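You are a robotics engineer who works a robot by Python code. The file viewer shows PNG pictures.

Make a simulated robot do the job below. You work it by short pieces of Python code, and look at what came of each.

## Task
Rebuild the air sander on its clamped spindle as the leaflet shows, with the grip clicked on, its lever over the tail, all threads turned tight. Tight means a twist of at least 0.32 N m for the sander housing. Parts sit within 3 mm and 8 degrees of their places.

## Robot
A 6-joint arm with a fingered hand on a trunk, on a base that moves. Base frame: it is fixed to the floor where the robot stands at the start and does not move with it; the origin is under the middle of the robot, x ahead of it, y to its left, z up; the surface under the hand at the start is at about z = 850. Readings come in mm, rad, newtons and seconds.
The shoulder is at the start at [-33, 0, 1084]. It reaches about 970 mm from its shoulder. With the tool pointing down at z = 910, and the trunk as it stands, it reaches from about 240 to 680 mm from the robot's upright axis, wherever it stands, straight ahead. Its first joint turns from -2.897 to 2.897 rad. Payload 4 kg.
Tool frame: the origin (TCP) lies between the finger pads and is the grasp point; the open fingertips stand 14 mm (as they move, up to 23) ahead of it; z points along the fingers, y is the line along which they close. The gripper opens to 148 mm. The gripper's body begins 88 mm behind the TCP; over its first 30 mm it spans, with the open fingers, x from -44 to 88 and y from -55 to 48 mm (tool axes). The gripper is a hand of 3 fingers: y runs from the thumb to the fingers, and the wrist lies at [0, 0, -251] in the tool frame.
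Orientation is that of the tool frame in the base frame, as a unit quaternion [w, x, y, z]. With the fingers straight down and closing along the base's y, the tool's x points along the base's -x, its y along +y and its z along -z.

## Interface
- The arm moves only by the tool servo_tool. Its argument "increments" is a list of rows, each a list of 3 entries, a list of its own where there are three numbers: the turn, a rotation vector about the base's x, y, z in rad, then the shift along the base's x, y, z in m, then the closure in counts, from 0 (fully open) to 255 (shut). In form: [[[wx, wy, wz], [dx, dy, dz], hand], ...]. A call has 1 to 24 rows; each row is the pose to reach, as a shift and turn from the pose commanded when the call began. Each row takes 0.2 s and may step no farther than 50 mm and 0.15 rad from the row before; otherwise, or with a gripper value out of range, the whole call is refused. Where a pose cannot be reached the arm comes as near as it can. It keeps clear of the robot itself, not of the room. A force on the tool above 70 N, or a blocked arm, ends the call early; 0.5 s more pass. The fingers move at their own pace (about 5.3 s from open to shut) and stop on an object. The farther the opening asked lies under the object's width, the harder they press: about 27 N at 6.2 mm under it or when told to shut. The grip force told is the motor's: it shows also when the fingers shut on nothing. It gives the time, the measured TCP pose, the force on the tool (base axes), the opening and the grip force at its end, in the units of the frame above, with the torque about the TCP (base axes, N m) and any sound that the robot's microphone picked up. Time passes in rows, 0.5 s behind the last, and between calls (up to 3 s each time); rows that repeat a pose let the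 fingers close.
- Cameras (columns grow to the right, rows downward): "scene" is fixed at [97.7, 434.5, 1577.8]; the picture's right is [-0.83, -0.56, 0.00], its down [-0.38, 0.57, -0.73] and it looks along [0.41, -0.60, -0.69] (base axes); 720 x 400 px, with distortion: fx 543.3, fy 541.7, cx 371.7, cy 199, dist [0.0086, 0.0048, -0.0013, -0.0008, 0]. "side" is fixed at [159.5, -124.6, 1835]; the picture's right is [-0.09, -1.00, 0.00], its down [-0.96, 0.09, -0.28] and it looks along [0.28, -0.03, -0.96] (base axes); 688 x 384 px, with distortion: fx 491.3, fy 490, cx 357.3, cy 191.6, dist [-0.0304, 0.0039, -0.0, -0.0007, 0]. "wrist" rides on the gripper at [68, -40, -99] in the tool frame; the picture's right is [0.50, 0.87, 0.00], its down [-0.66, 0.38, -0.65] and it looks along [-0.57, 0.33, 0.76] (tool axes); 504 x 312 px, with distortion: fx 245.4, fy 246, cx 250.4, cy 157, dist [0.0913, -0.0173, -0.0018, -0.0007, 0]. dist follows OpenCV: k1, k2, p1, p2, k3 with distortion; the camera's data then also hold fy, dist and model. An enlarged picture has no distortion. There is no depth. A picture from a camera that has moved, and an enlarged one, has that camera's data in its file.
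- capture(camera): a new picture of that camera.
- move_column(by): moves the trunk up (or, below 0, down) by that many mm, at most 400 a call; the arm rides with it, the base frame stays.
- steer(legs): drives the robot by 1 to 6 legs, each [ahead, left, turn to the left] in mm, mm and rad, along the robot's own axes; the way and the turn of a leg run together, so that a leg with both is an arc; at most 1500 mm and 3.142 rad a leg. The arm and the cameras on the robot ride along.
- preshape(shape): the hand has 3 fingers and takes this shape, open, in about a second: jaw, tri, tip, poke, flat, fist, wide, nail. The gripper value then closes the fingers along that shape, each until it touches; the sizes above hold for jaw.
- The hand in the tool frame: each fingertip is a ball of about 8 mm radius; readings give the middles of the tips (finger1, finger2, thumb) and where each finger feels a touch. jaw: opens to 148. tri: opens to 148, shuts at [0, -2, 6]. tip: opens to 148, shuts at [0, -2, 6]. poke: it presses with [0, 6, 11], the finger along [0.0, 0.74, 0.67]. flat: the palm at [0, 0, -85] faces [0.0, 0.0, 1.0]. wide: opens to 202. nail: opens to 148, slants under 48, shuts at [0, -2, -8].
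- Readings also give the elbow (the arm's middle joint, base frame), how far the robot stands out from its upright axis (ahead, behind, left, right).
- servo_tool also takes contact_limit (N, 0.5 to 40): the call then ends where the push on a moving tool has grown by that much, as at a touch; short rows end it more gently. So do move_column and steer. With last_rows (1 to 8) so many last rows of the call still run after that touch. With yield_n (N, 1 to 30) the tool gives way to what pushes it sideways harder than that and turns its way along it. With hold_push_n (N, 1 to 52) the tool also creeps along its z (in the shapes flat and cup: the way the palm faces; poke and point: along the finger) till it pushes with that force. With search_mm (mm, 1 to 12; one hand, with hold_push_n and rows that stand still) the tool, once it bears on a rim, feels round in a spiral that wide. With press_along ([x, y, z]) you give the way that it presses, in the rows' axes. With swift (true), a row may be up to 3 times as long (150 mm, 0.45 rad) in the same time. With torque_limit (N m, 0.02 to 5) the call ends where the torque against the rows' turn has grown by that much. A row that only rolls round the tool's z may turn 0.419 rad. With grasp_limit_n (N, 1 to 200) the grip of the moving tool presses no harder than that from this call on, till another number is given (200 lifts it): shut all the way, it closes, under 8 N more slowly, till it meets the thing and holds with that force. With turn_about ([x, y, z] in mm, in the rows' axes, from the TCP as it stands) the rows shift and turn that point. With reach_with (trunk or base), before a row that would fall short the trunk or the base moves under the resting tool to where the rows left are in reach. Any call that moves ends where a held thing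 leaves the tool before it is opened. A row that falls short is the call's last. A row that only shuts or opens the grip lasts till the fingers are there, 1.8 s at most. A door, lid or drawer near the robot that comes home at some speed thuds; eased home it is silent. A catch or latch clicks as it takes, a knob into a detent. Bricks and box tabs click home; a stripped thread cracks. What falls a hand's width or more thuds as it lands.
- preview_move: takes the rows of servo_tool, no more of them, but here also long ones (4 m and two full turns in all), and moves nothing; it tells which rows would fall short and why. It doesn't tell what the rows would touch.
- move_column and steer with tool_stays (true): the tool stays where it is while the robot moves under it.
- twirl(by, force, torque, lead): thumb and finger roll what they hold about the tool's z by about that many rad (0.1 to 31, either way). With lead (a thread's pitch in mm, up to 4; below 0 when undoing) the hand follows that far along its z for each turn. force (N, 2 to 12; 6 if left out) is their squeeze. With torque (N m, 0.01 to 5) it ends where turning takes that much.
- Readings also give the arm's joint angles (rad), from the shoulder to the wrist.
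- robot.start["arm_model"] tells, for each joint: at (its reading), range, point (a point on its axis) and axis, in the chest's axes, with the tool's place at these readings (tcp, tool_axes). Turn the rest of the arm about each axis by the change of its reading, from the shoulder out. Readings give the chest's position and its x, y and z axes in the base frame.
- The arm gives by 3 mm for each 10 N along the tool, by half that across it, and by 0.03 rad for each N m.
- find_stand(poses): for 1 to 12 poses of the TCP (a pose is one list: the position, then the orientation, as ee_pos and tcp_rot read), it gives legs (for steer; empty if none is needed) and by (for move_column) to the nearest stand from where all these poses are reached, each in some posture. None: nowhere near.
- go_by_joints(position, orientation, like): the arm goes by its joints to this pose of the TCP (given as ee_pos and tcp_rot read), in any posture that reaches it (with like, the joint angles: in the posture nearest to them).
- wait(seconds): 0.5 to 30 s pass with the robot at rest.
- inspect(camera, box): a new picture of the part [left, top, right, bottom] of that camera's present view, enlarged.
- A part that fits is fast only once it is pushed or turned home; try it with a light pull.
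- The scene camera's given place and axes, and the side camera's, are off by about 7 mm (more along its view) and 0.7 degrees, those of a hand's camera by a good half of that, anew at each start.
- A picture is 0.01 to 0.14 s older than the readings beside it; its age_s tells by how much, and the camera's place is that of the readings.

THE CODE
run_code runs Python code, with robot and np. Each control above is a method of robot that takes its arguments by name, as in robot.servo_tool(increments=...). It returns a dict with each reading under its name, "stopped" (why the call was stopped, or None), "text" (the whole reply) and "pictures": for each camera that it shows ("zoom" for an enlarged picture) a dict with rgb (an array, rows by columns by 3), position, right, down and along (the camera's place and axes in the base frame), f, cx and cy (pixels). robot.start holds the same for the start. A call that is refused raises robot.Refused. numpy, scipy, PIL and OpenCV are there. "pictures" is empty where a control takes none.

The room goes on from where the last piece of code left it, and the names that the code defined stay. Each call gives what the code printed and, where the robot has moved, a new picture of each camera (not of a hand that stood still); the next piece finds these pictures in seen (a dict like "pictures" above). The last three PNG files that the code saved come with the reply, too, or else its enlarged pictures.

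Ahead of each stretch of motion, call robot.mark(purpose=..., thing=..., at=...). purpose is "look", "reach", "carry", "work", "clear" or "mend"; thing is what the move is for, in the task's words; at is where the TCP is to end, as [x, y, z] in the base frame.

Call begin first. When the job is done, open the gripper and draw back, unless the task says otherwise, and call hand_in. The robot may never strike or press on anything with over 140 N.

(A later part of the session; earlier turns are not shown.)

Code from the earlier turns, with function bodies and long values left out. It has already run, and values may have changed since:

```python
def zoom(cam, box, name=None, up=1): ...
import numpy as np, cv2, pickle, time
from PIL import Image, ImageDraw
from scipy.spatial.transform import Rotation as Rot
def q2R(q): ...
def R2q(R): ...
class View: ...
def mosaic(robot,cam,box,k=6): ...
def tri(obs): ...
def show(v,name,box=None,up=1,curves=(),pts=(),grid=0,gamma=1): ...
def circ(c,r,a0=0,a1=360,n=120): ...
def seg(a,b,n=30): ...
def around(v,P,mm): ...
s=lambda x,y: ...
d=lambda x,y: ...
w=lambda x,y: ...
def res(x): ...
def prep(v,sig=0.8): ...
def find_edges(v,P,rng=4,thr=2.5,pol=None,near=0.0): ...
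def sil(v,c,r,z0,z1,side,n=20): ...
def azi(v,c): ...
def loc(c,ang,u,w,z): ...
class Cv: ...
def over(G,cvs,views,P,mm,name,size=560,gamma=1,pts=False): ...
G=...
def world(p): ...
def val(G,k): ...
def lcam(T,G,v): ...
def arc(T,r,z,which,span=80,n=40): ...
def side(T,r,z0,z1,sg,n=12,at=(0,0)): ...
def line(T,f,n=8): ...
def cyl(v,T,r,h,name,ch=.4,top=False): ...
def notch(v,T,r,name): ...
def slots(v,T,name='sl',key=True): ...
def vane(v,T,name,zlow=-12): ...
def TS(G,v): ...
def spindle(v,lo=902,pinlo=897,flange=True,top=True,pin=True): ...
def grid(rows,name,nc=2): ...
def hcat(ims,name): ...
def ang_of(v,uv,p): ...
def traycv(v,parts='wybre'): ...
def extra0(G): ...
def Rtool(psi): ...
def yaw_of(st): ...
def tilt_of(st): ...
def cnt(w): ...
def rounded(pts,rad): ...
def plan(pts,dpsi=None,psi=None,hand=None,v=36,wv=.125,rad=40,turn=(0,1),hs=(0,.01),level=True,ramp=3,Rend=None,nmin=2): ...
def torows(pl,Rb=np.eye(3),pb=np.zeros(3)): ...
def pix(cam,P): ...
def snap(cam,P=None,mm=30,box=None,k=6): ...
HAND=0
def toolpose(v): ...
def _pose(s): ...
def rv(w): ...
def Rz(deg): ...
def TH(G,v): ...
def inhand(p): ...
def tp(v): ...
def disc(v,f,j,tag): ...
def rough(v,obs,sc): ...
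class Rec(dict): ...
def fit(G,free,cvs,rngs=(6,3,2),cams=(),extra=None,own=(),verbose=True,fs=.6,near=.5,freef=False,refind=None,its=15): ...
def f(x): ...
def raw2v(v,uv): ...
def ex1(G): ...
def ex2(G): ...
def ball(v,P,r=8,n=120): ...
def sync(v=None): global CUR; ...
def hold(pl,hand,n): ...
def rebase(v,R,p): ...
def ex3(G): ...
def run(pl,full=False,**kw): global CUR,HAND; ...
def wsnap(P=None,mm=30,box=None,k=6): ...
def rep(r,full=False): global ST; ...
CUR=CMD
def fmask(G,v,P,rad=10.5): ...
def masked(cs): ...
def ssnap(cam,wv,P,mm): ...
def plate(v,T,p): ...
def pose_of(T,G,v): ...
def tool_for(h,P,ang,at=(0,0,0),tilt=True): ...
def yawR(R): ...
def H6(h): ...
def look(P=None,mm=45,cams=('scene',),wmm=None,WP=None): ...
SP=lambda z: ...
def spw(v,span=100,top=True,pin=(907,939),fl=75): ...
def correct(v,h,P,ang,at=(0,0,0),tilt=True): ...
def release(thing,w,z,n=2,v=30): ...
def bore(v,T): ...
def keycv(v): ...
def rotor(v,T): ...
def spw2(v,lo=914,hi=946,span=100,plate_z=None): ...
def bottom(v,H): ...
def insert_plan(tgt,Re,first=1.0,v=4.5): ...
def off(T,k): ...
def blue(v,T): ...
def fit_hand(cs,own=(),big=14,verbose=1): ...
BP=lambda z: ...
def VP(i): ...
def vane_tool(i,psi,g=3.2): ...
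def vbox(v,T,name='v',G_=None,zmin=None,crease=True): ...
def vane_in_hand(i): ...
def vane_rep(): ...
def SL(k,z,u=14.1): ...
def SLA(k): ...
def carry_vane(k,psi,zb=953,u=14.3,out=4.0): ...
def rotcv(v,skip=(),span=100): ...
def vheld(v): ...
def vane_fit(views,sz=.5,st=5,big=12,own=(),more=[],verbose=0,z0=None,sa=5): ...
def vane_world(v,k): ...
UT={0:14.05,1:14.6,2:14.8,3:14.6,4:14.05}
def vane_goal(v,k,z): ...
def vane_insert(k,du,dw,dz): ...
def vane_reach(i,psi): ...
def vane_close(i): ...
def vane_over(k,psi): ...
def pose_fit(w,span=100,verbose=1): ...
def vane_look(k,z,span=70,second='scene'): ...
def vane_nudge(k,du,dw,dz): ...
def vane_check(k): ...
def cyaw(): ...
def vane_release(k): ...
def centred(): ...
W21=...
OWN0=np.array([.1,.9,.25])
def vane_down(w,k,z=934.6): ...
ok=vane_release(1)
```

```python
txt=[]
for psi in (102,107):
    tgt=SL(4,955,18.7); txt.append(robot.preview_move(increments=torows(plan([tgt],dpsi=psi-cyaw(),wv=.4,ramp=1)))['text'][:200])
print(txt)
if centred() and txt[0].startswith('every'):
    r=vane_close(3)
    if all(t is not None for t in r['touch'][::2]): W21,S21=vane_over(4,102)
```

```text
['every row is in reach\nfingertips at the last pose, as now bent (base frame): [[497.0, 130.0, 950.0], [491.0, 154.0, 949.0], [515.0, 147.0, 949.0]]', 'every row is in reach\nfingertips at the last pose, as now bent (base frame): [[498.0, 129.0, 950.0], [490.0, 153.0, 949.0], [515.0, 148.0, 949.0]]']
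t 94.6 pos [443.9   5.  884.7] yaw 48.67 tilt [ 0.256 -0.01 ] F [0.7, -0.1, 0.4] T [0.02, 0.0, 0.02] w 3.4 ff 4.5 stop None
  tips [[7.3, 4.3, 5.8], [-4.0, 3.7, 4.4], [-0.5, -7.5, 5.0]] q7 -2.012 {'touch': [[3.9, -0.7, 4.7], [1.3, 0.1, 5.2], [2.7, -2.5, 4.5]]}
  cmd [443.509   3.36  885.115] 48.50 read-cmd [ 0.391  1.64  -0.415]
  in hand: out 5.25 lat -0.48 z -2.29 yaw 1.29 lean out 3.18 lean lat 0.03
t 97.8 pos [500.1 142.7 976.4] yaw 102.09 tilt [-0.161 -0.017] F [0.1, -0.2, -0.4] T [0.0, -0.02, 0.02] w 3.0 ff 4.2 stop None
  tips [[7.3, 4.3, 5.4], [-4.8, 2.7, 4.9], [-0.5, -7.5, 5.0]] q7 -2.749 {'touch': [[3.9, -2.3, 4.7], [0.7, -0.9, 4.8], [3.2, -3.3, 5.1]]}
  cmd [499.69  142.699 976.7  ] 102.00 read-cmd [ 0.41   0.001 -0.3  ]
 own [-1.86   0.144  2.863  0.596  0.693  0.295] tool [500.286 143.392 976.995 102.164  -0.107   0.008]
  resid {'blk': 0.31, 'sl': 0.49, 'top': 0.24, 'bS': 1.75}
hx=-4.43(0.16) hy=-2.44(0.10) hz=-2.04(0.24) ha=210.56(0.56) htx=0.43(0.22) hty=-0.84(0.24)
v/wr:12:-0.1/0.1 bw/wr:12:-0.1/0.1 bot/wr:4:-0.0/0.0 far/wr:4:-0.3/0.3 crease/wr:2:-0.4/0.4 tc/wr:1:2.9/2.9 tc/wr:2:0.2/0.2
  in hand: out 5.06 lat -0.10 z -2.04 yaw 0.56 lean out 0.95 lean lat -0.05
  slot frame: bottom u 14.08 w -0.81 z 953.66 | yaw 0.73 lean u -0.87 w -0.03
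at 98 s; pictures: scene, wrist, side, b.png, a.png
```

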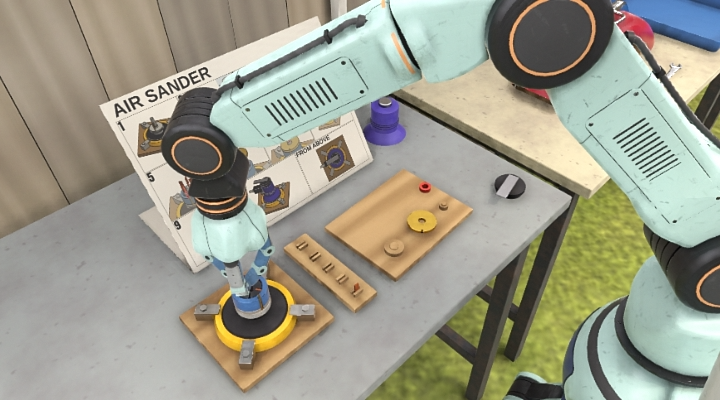

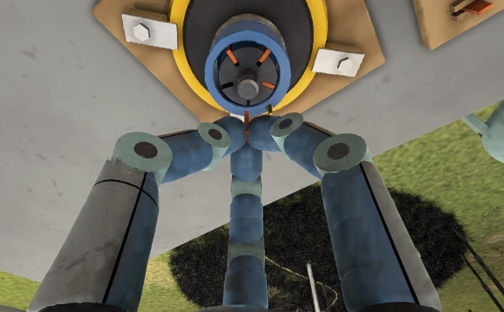

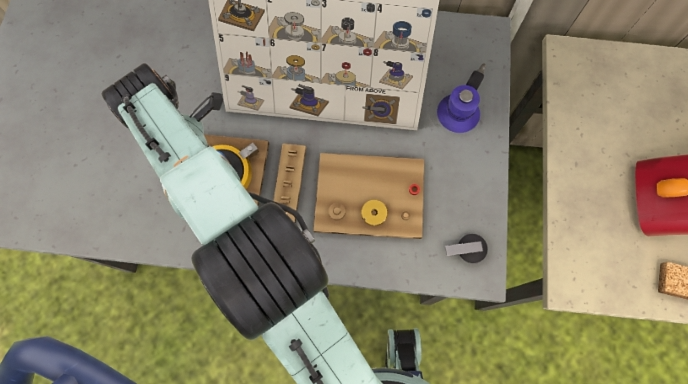

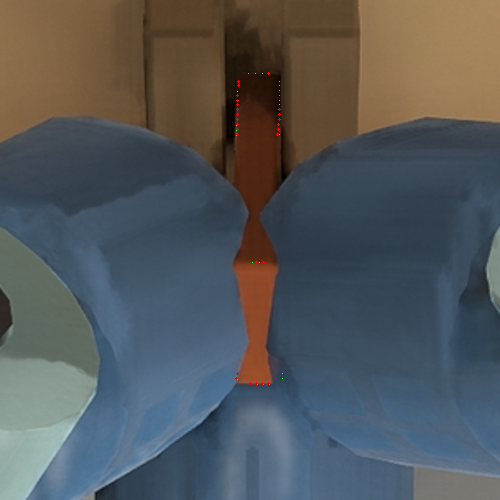

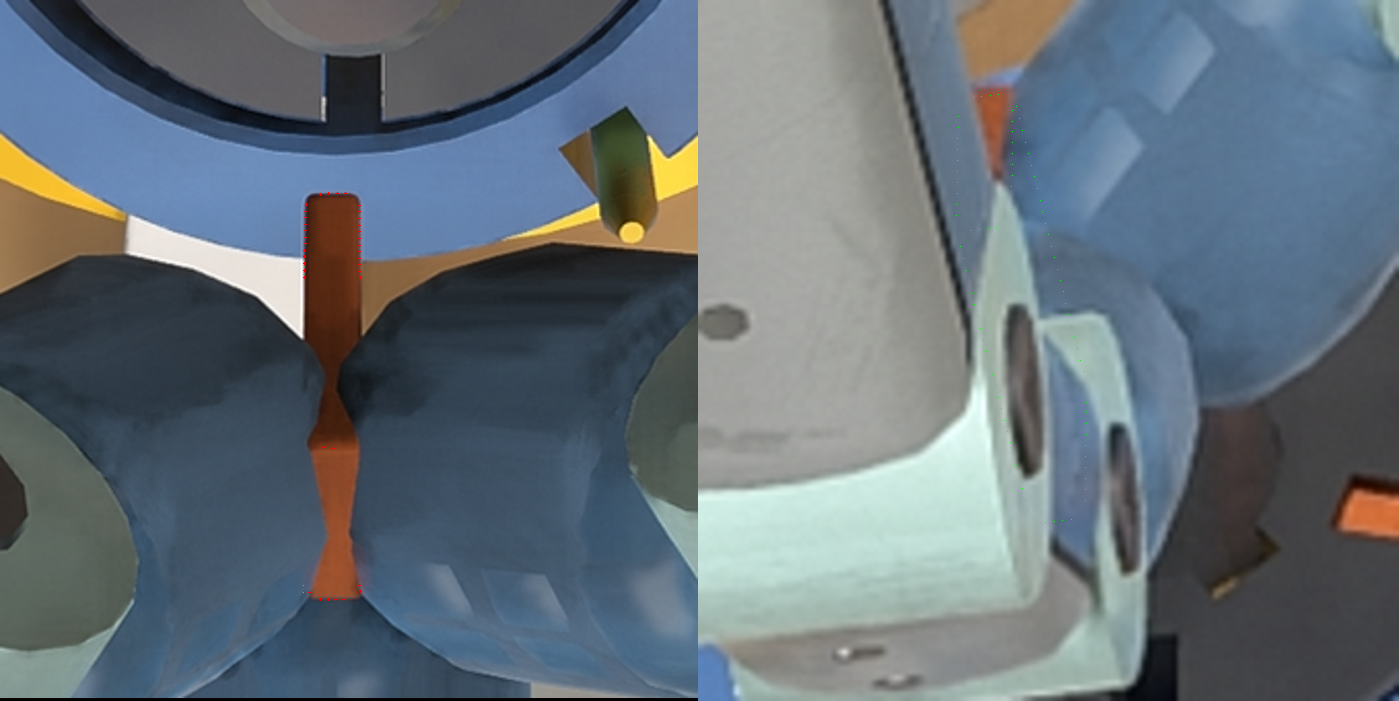

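```python
OWN0=np.array([.3,.9,.35])
W22,b=vane_down(W21,4,z=935.0)
```

```text
t 99.4 pos [500.  143.4 958.5] yaw 101.61 tilt [-0.612 -0.388] F [0.3, 0.4, -0.2] T [0.0, -0.02, -0.01] w 3.0 ff 4.6 stop None
  tips [[7.3, 4.3, 5.4], [-4.8, 2.7, 4.9], [-0.5, -7.5, 5.0]] q7 -2.728 {'touch': [[3.6, -1.5, 5.0], [0.6, -1.2, 5.0], [3.5, -2.1, 5.3]]}
  cmd [498.891 142.514 957.934] 101.26 read-cmd [1.109 0.886 0.566]
 own [-0.46   2.617  4.152  0.251  0.994  0.445] tool [499.142 143.509 958.379 101.501  -0.66   -0.452]
  resid {'blk': 0.41, 'sl': 1.06, 'top': 0.23, 'bS': 1.43}
  slot frame: bottom u 14.64 w 0.03 z 935.11 | yaw 0.07 lean u -0.15 w -0.05
at 99 s; pictures: scene, wrist, side, a.png
```

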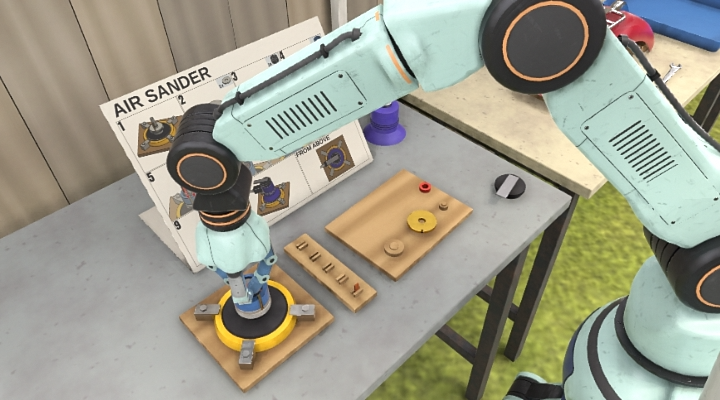

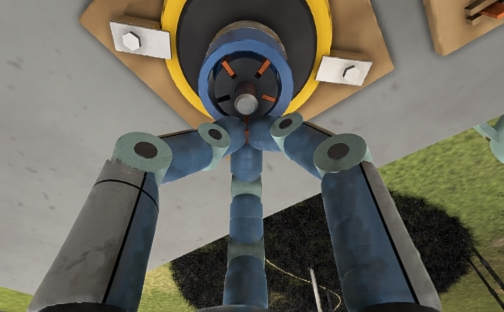

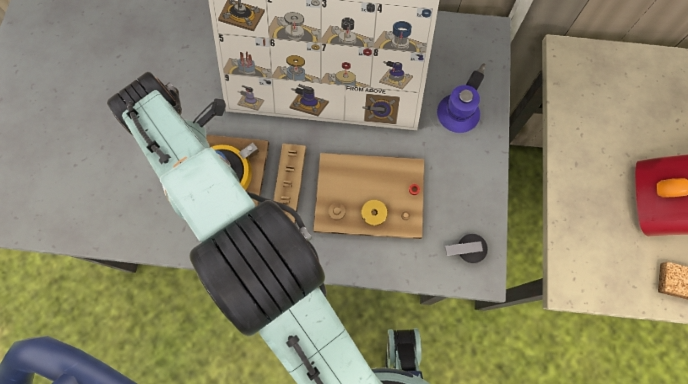

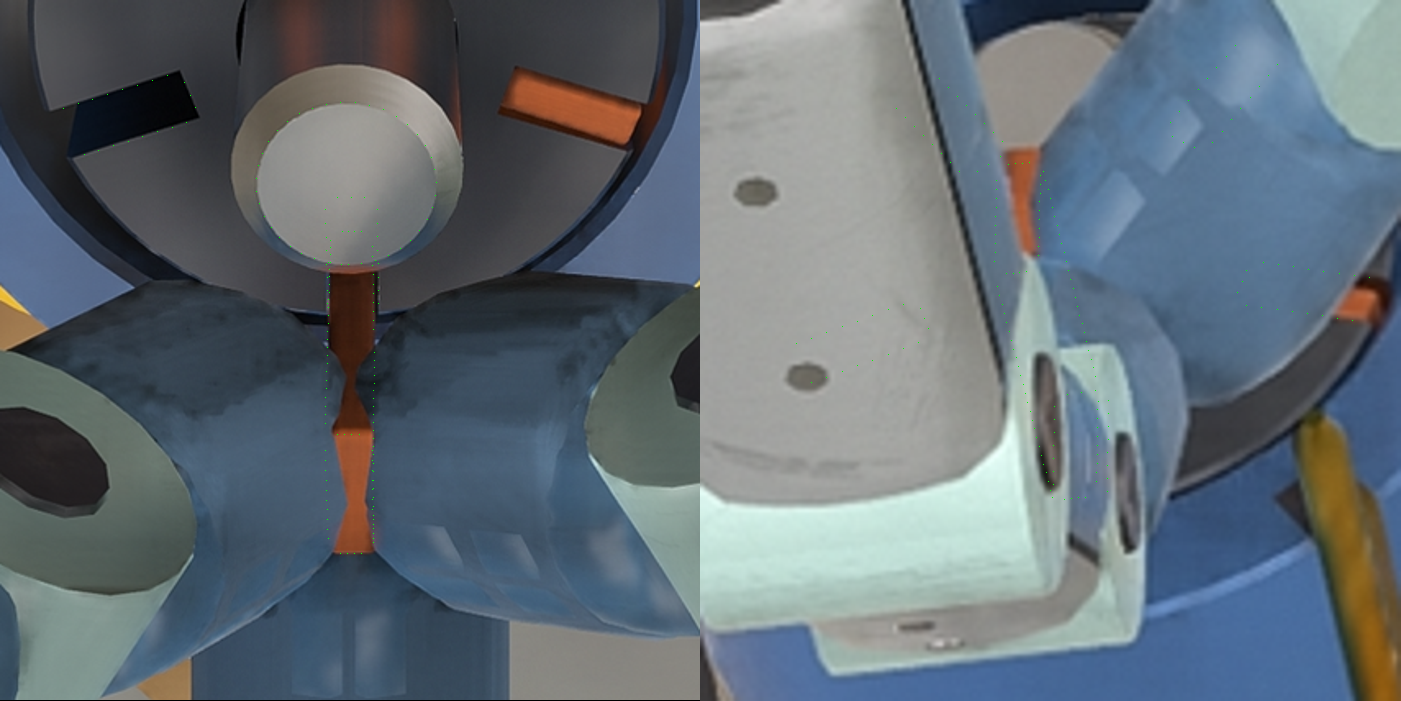

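```python
r=vane_insert(4,-.4,0,-7.2); ok=vane_check(4); print(ok)
```

```text
t 100.9 pos [500.1 143.  951.2] yaw 101.61 tilt [-0.612 -0.388] F [0.9, -0.6, -0.3] T [0.02, 0.03, 0.0] w 3.1 ff 4.3 stop None
  tips [[7.3, 4.3, 5.4], [-4.8, 2.7, 4.9], [-0.5, -7.5, 5.0]] q7 -2.726 {'touch': [[4.5, -0.9, 4.2], [1.0, -0.7, 4.6], [3.2, -3.1, 5.6]]}
  cmd [499.159 142.217 950.734] 101.26 read-cmd [0.941 0.783 0.466]
 own [-0.513  2.368  4.453  0.056  1.278  0.116] tool [499.215 143.495 950.851 101.518  -0.663  -0.467]
  resid {'blk': 0.4, 'sl': 1.06, 'top': 0.28, 'bS': 1.25}
  slot frame: bottom u 14.58 w -0.02 z 927.58 | yaw 0.09 lean u -0.14 w -0.04
  top edge shift px [-2.049 -2.056 -2.096 -2.087]
True
at 101 s; pictures: scene, wrist, side, a.png
```

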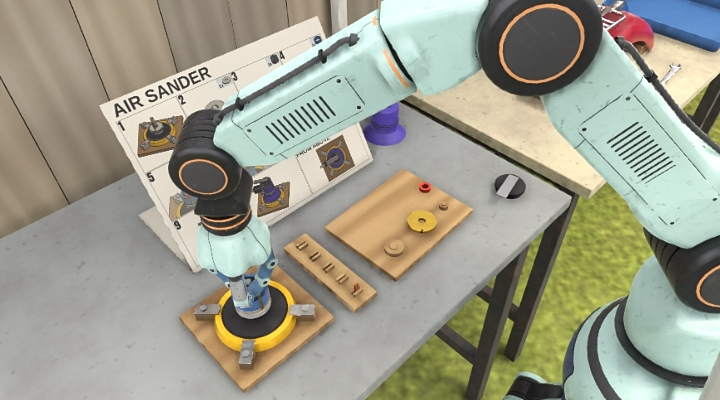

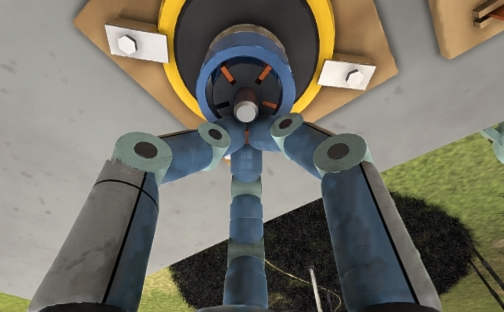

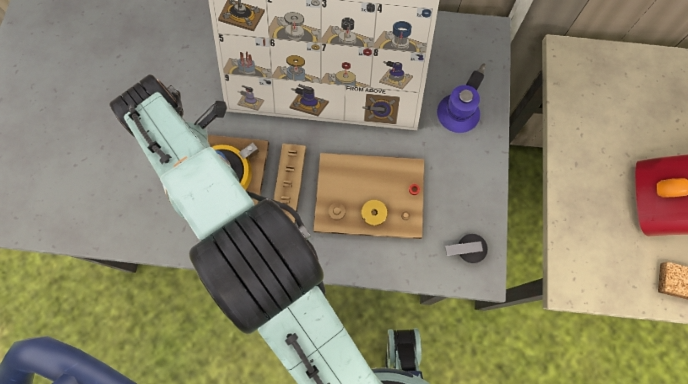

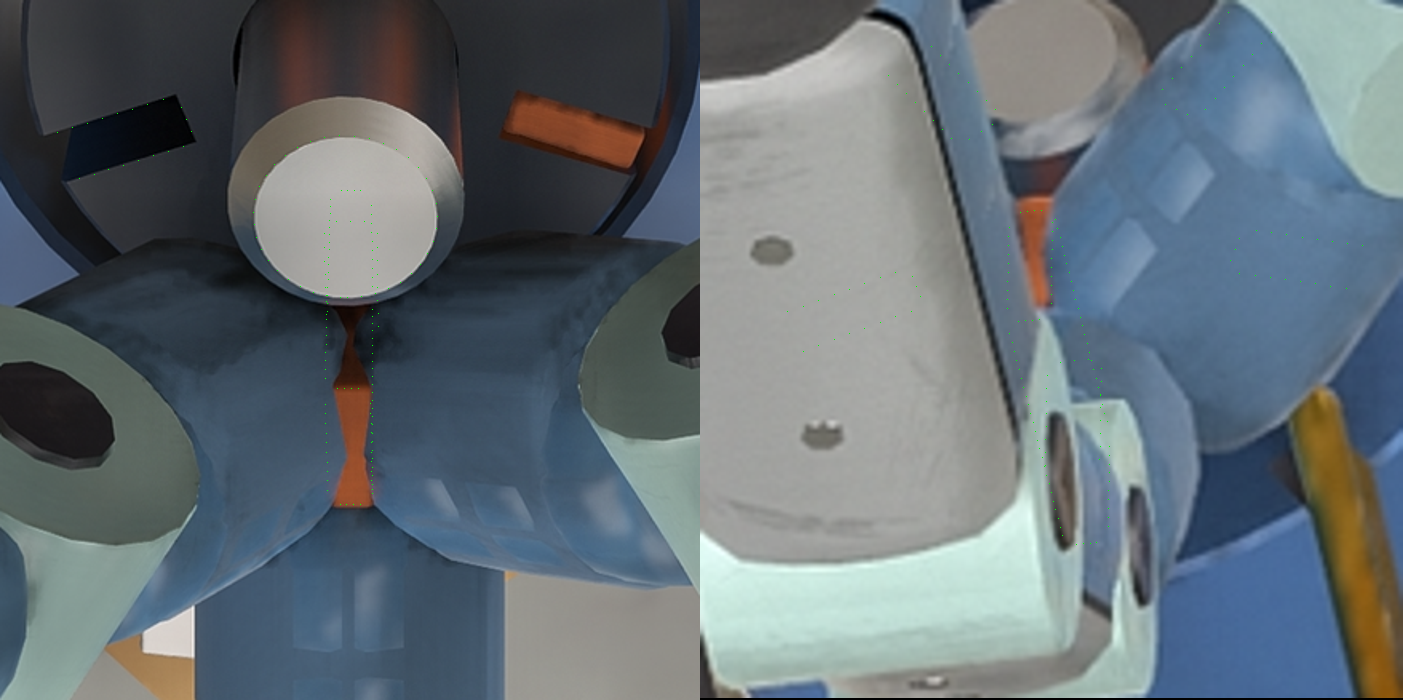

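```python
ok=vane_release(4)
```

```text
t 103.1 pos [499.7 143.3 977.5] yaw 101.61 tilt [-0.089  0.072] F [0.4, 0.6, 0.4] T [0.01, 0.02, -0.03] w 14.2 ff 0.1 stop None
  tips [[12.7, 7.7, 5.8], [-13.5, 7.2, 6.2], [0.2, -14.2, 5.3]] q7 -2.74 {}
  cmd [499.159 142.217 978.   ] 101.26 read-cmd [ 0.541  1.083 -0.5  ]
 own [-0.464 -0.343  3.858  0.658  0.306  0.251] tool [499.817 142.524 978.251 101.482  -0.027  -0.02 ]
  resid {'blk': 0.3, 'sl': 0.75, 'top': 0.24, 'bS': 1.62}
  slot colour [169 184 180]
at 103 s; pictures: scene, wrist, side, c.png
```

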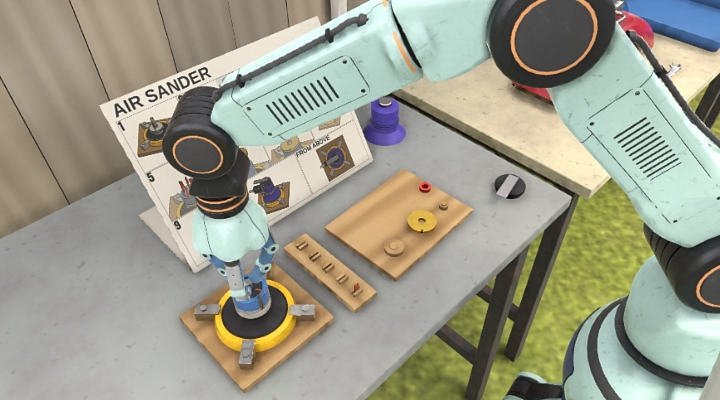

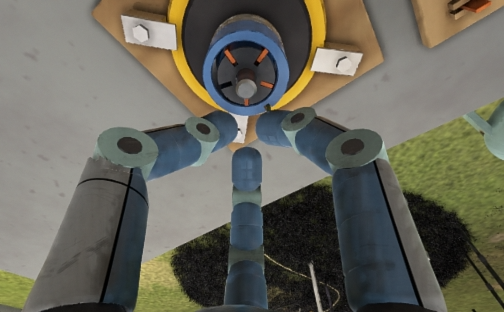

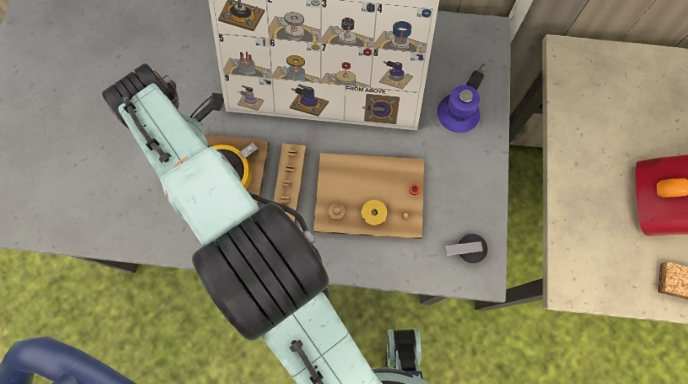

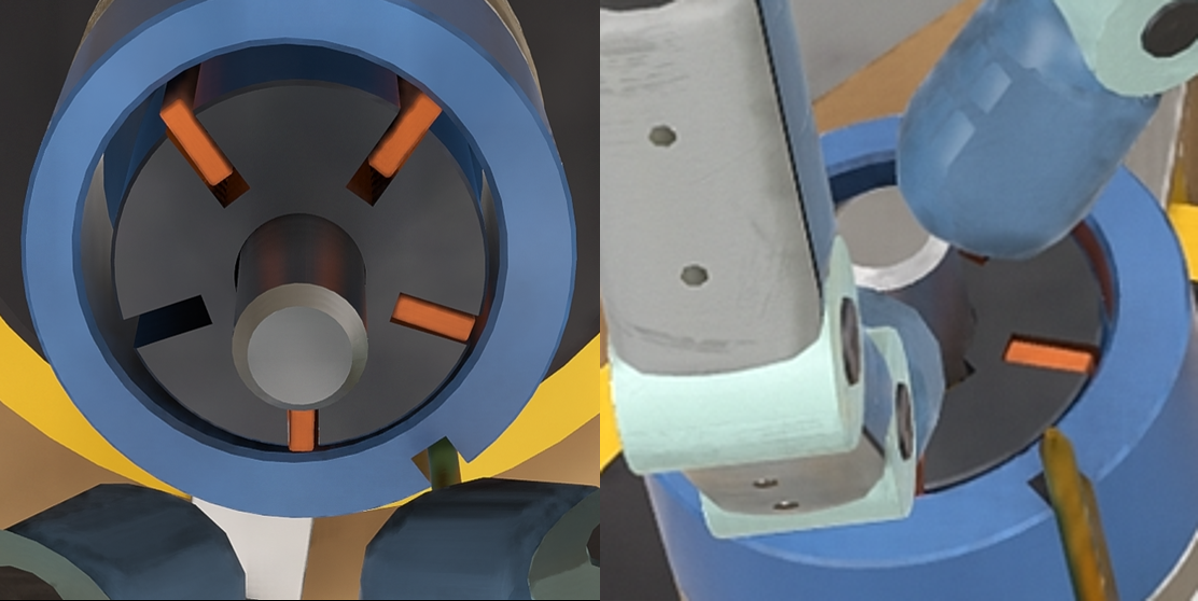

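```python
_vt=vane_tool
def vane_tool(i,psi,g=3.2): return _vt(i,psi,g)-np.array([0,.65,0])
vane_reach(4,48.5)
if centred():
    r=vane_close(4)
    if all(t is not None for t in r['touch'][::2]): W21,S21=vane_over(3,30)
```

```text
t 105.9 pos [412.4  11.3 884.7] yaw 48.52 tilt [ 0.256 -0.01 ] F [-0.5, -0.4, -0.2] T [-0.03, 0.0, 0.0] w 14.3 ff 0.1 stop None
  tips [[12.7, 7.7, 5.8], [-13.5, 7.2, 6.2], [0.2, -14.2, 5.3]] q7 -1.957 {}
  cmd [410.195  10.17  885.107] 48.50 read-cmd [ 2.205  1.13  -0.407]
  in hand: out 5.26 lat -0.37 z -2.47 yaw -0.13 lean out 0.20 lean lat -0.04
t 107.4 pos [412.4  11.5 885. ] yaw 48.52 tilt [ 0.256 -0.01 ] F [0.0, -0.2, 1.1] T [-0.04, -0.02, 0.02] w 2.0 ff 4.3 stop None
  tips [[6.7, 5.1, 5.6], [-5.4, 2.5, 4.7], [-0.4, -8.3, 4.8]] q7 -1.957 {'mean force': [0.04, -0.03, 0.32], 'touch': [[4.3, -1.0, 6.0], [0.3, 0.1, 4.8], [2.6, -3.4, 5.3]]}
  cmd [410.195  10.17  885.107] 48.50 read-cmd [ 2.205  1.33  -0.107]
  in hand: out 5.11 lat -0.54 z -2.22 yaw -4.19 lean out 2.97 lean lat -1.84
t 110.9 pos [522.4 147.2 976.3] yaw 29.80 tilt [0.081 0.14 ] F [-0.5, 0.0, -0.6] T [-0.01, 0.02, -0.02] w 0.6 ff 3.8 stop None
  tips [[6.3, 4.1, 5.5], [-5.6, 2.6, 5.1], [0.3, -8.0, 6.1]] q7 -1.513 {'touch': [[4.2, -1.3, 6.4], [0.0, 0.3, 5.0], [2.6, -2.8, 6.1]]}
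  cmd [521.803 145.426 976.7  ] 30.00 read-cmd [ 0.597  1.774 -0.4  ]
 own [2.117 1.057 0.055 0.047 1.365 0.14 ] tool [521.851 146.79  976.84   30.003   0.121   0.061]
  resid {'blk': 0.13, 'sl': 0.46, 'top': 0.27, 'bS': 2.04}
hx=-4.52(0.17) hy=-2.63(0.11) hz=-2.03(0.24) ha=208.57(0.56) htx=-0.31(0.23) hty=-1.21(0.27)
bw/wr:12:-0.1/0.1 v/wr:12:-0.1/0.2 bot/wr:4:-0.1/0.1 far/wr:4:-0.3/0.3 crease/wr:2:-1.7/1.7 tc/wr:2:2.1/2.1 tc/wr:2:0.5/0.5
  in hand: out 5.23 lat 0.02 z -2.03 yaw -1.43 lean out 0.89 lean lat -0.87
  slot frame: bottom u 15.54 w 0.34 z 953.51 | yaw -1.41 lean u -0.97 w 0.76
at 111 s; pictures: scene, wrist, side, b.png, a.png
```

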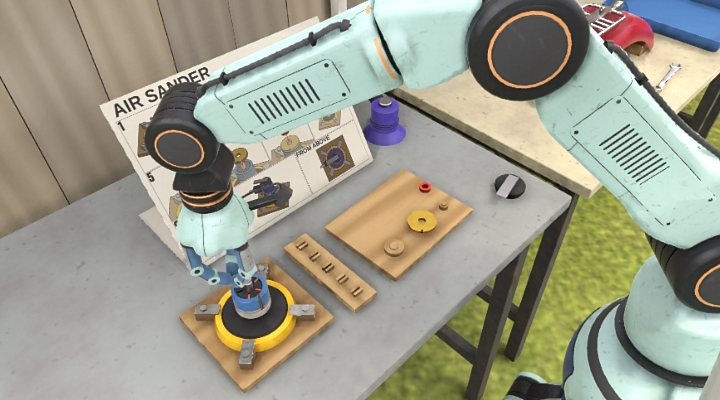

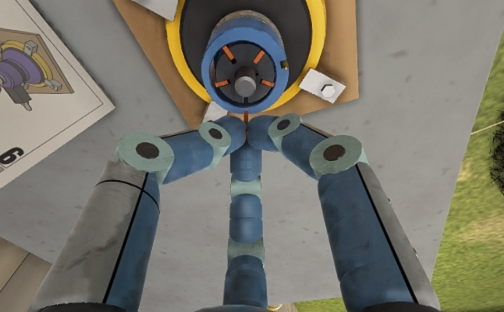

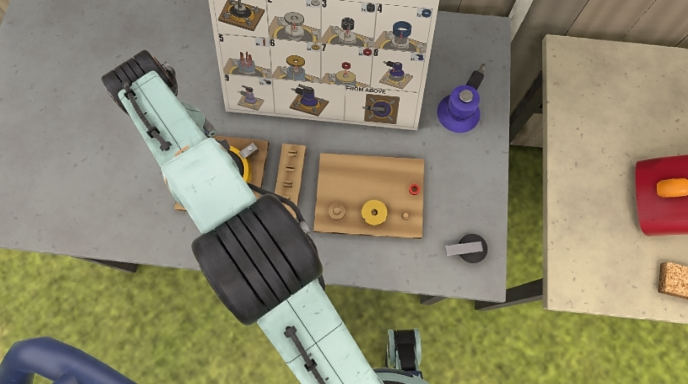

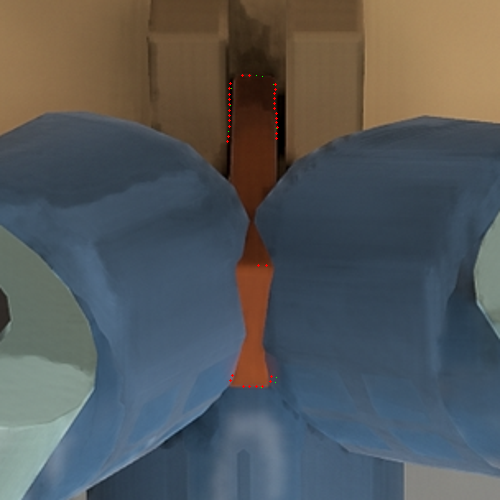

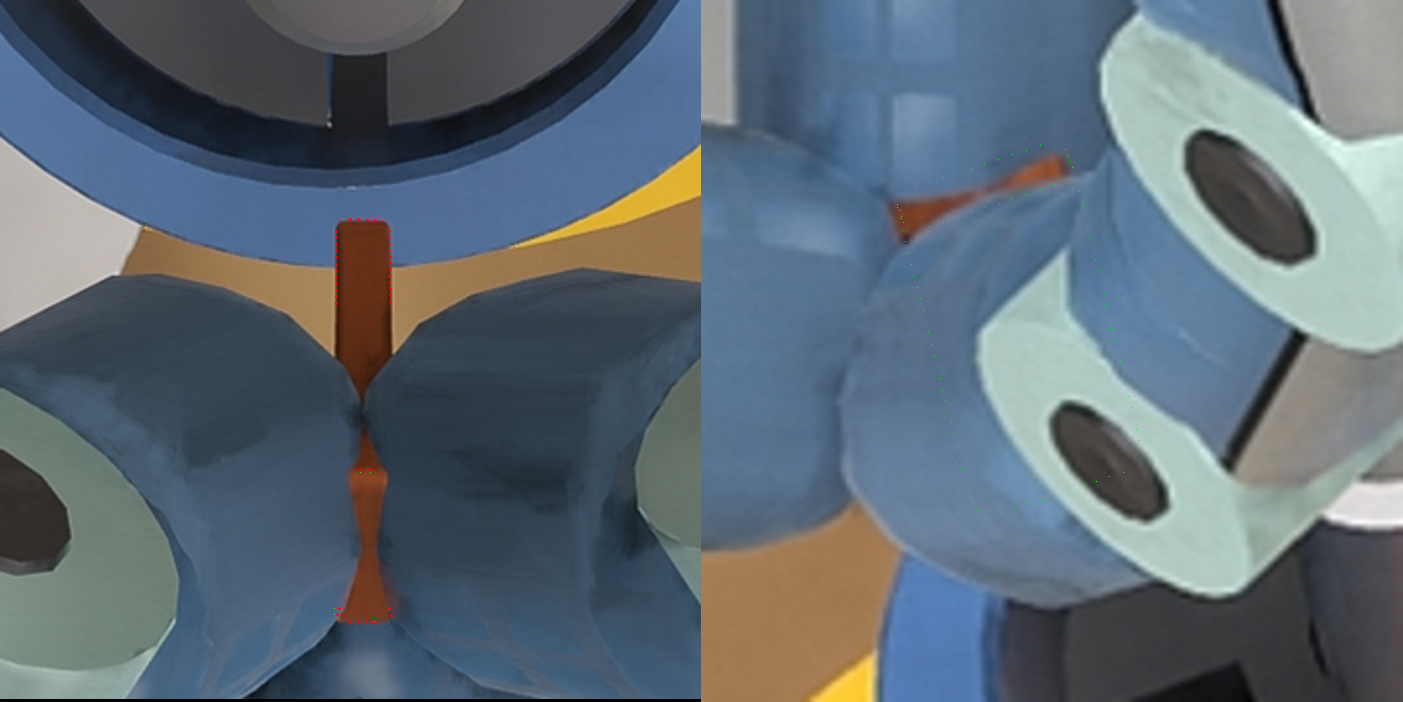

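```python
UT[3]=14.3
W22,b=vane_down(W21,3,z=934.7)
```

```text
t 112.9 pos [522.1 145.5 958.9] yaw 31.21 tilt [-0.467  0.821] F [0.9, 0.2, 0.4] T [0.01, 0.02, 0.03] w 0.5 ff 4.5 stop None
  tips [[6.3, 4.1, 5.5], [-5.6, 2.6, 5.1], [0.3, -8.0, 6.1]] q7 -1.541 {'touch': [[4.3, -0.1, 6.0], [0.2, 0.2, 5.4], [3.0, -3.7, 6.0]]}
  cmd [521.706 144.668 957.705] 31.42 read-cmd [0.394 0.832 1.195]
 own [ 0.476 -3.557  0.324  0.772  0.75   0.068] tool [522.478 145.418 957.773  31.434  -0.462   0.928]
  resid {'blk': 0.25, 'sl': 0.75, 'top': 0.15, 'bS': 1.12}
  slot frame: bottom u 14.29 w -0.82 z 934.52 | yaw 0.02 lean u -0.05 w 0.28
at 113 s; pictures: scene, wrist, side, a.png
```

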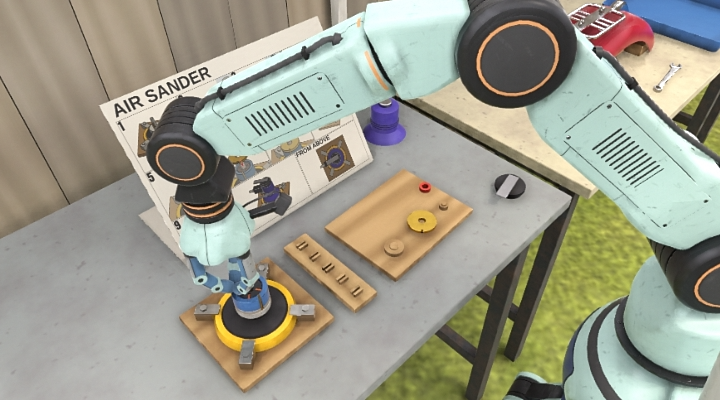

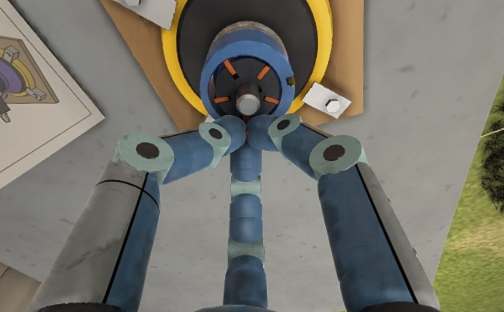

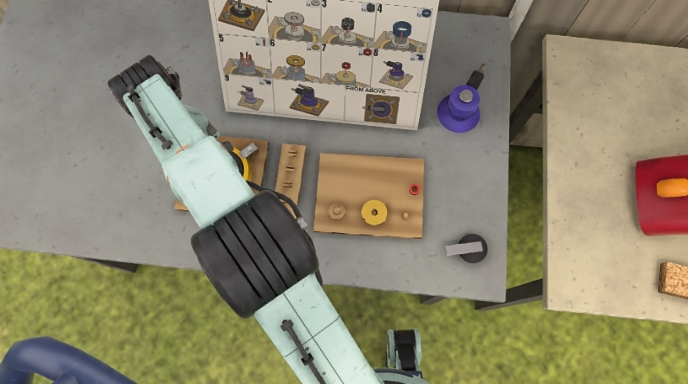

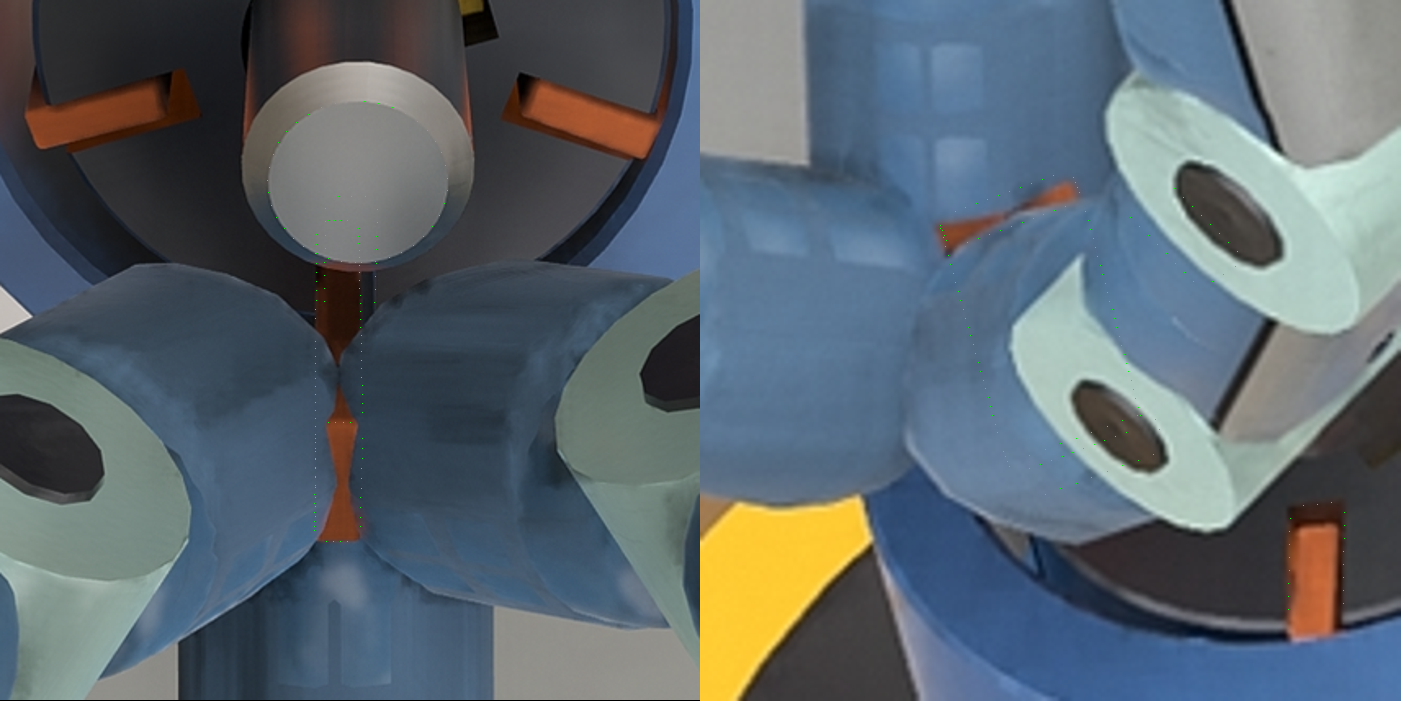

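```python
W22,b=vane_nudge(3,0,.6,-.7)
if abs(b[1])<.33:
    r=vane_insert(3,float(np.clip(14.3-b[0],-.4,.4))*.6,-b[1]*.6,-6.8); ok=vane_check(3); print(ok)
```

```text
t 113.6 pos [522.  145.4 957.2] yaw 31.21 tilt [-0.437  0.711] F [0.4, -0.3, -0.1] T [0.04, 0.01, 0.01] w 0.5 ff 4.4 stop None
  tips [[6.3, 4.1, 5.5], [-5.6, 2.6, 5.1], [0.3, -8.0, 6.1]] q7 -1.538 {'touch': [[4.0, -0.9, 5.9], [-0.4, -0.6, 4.7], [3.0, -3.0, 6.7]]}
  cmd [521.186 144.968 957.005] 31.42 read-cmd [0.814 0.432 0.195]
 own [ 0.563 -4.094  0.074  0.708  1.407  0.027] tool [521.894 146.375 957.032  31.419  -0.457   0.897]
  resid {'blk': 0.24, 'sl': 0.05, 'top': 0.15, 'bS': 1.43}
  slot frame: bottom u 14.83 w 0.15 z 933.78 | yaw 0.00 lean u -0.07 w 0.30
t 114.9 pos [521.9 145.2 949. ] yaw 31.21 tilt [-0.467  0.821] F [-0.7, -0.7, 0.3] T [0.03, 0.03, -0.02] w 0.5 ff 4.6 stop None
  tips [[6.3, 4.1, 5.5], [-5.6, 2.6, 5.1], [0.3, -8.0, 6.1]] q7 -1.538 {'touch': [[3.8, -1.4, 6.6], [-0.2, -0.8, 4.4], [3.1, -2.9, 6.1]]}
  cmd [521.146 144.714 950.205] 31.42 read-cmd [ 0.754  0.486 -1.205]
 own [ 0.544 -3.823 -0.02   0.236  1.211  0.319] tool [521.382 145.926 950.524  31.414  -0.458   0.913]
  resid {'blk': 0.19, 'sl': 0.0, 'top': 0.14, 'bS': 1.46}
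  slot frame: bottom u 14.18 w 0.38 z 927.27 | yaw -0.00 lean u -0.06 w 0.29
  top edge shift px [-0.074  0.083  0.136  0.265]
True
at 115 s; pictures: scene, wrist, side, a.png
```

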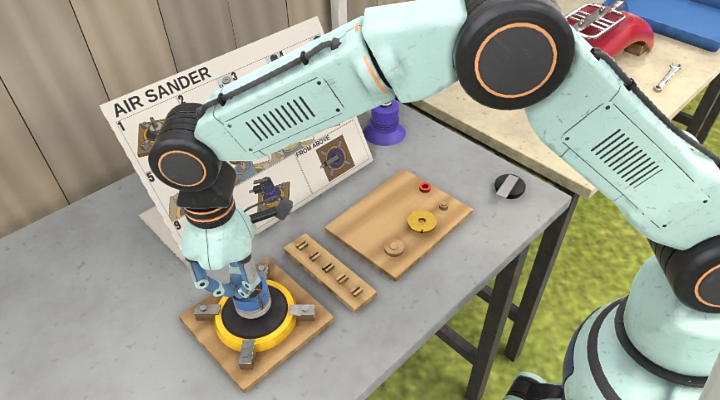

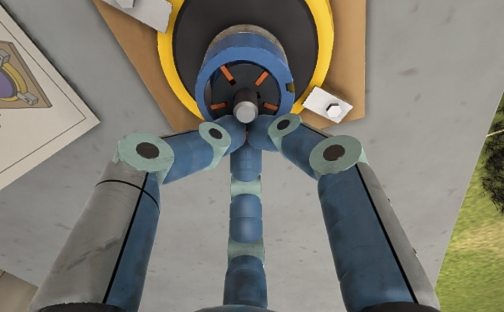

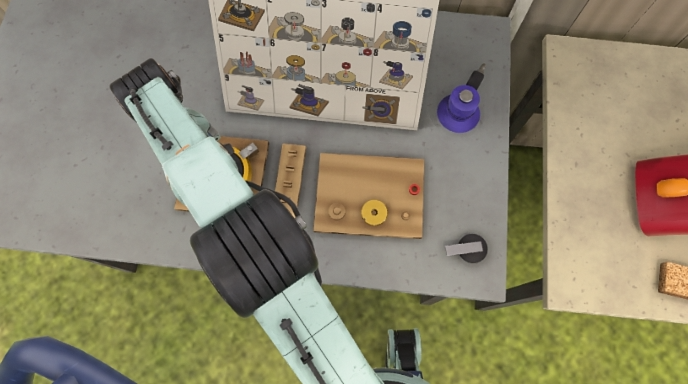

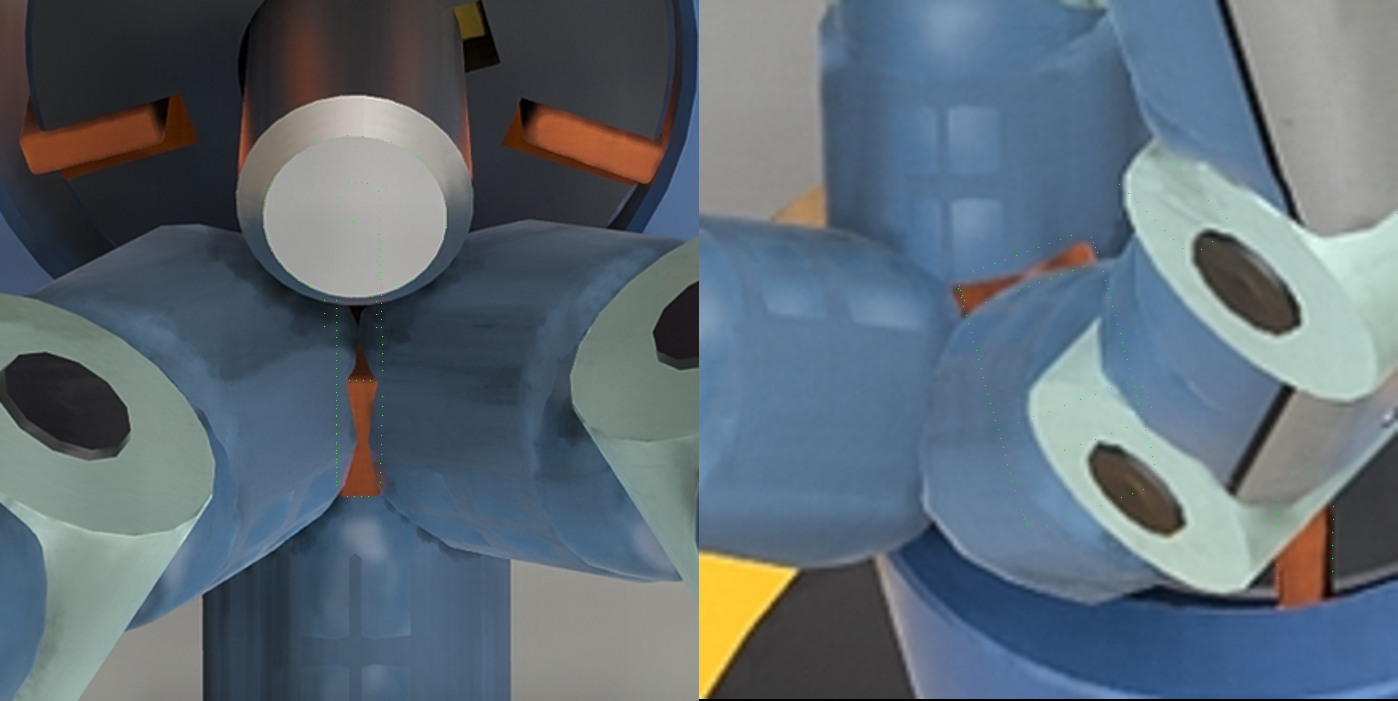

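```python
vane_release(3)
w,s,c=vane_look(3,935)
G2=dict(G); allc=[]
for k in range(5):
    P=SL(k,932.6,14.8); p=f'q{k}'; G2.update({p+'x':P[0],p+'y':P[1],p+'z':932.6,p+'a':SLA(k)})
# rectified top view at the vanes' top
def ortho(v,c,z,mm,ppm=16):
    g=np.arange(-mm,mm,1/ppm); X,Y=np.meshgrid(-g,-g); uv=v.proj(np.stack([c[0]+Y,c[1]+X,0*X+z],-1)).astype(np.float32)
    return Image.fromarray(cv2.remap(v.rgb,uv[...,0],uv[...,1],cv2.INTER_CUBIC))
im=ortho(w,SP(0),932.7,27); d=ImageDraw.Draw(im)
for r_ in (10,18): d.ellipse([432-16*r_,432-16*r_,432+16*r_,432+16*r_],outline='lime')
im.save('a.png')
```

```text
t 117.2 pos [522.9 144.2 978.7] yaw 31.21 tilt [0.018 0.362] F [-0.6, 0.0, 0.2] T [-0.04, -0.01, 0.04] w 15.1 ff 0.0 stop None
  tips [[12.8, 6.9, 6.1], [-12.7, 7.7, 5.9], [0.6, -14.9, 6.4]] q7 -1.539 {}
  cmd [521.146 144.714 978.   ] 31.42 read-cmd [ 1.754 -0.514  0.7  ]
 own [ 2.168  1.726 -0.024 -0.046  1.206  0.576] tool [521.1   145.92  978.576  31.415   0.124   0.099]
  resid {'blk': 0.18, 'sl': 0.0, 'top': 0.11, 'bS': 2.0}
  slot colour [214 111  57]
 own [ 2.161  1.73  -0.024 -0.046  1.207  0.573] tool [521.1   145.921 978.573  31.415   0.124   0.099]
  resid {'blk': 0.18, 'sl': 0.0, 'top': 0.11, 'bS': 1.95}
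at 117 s; pictures: scene, wrist, side, c.png, a.png
```

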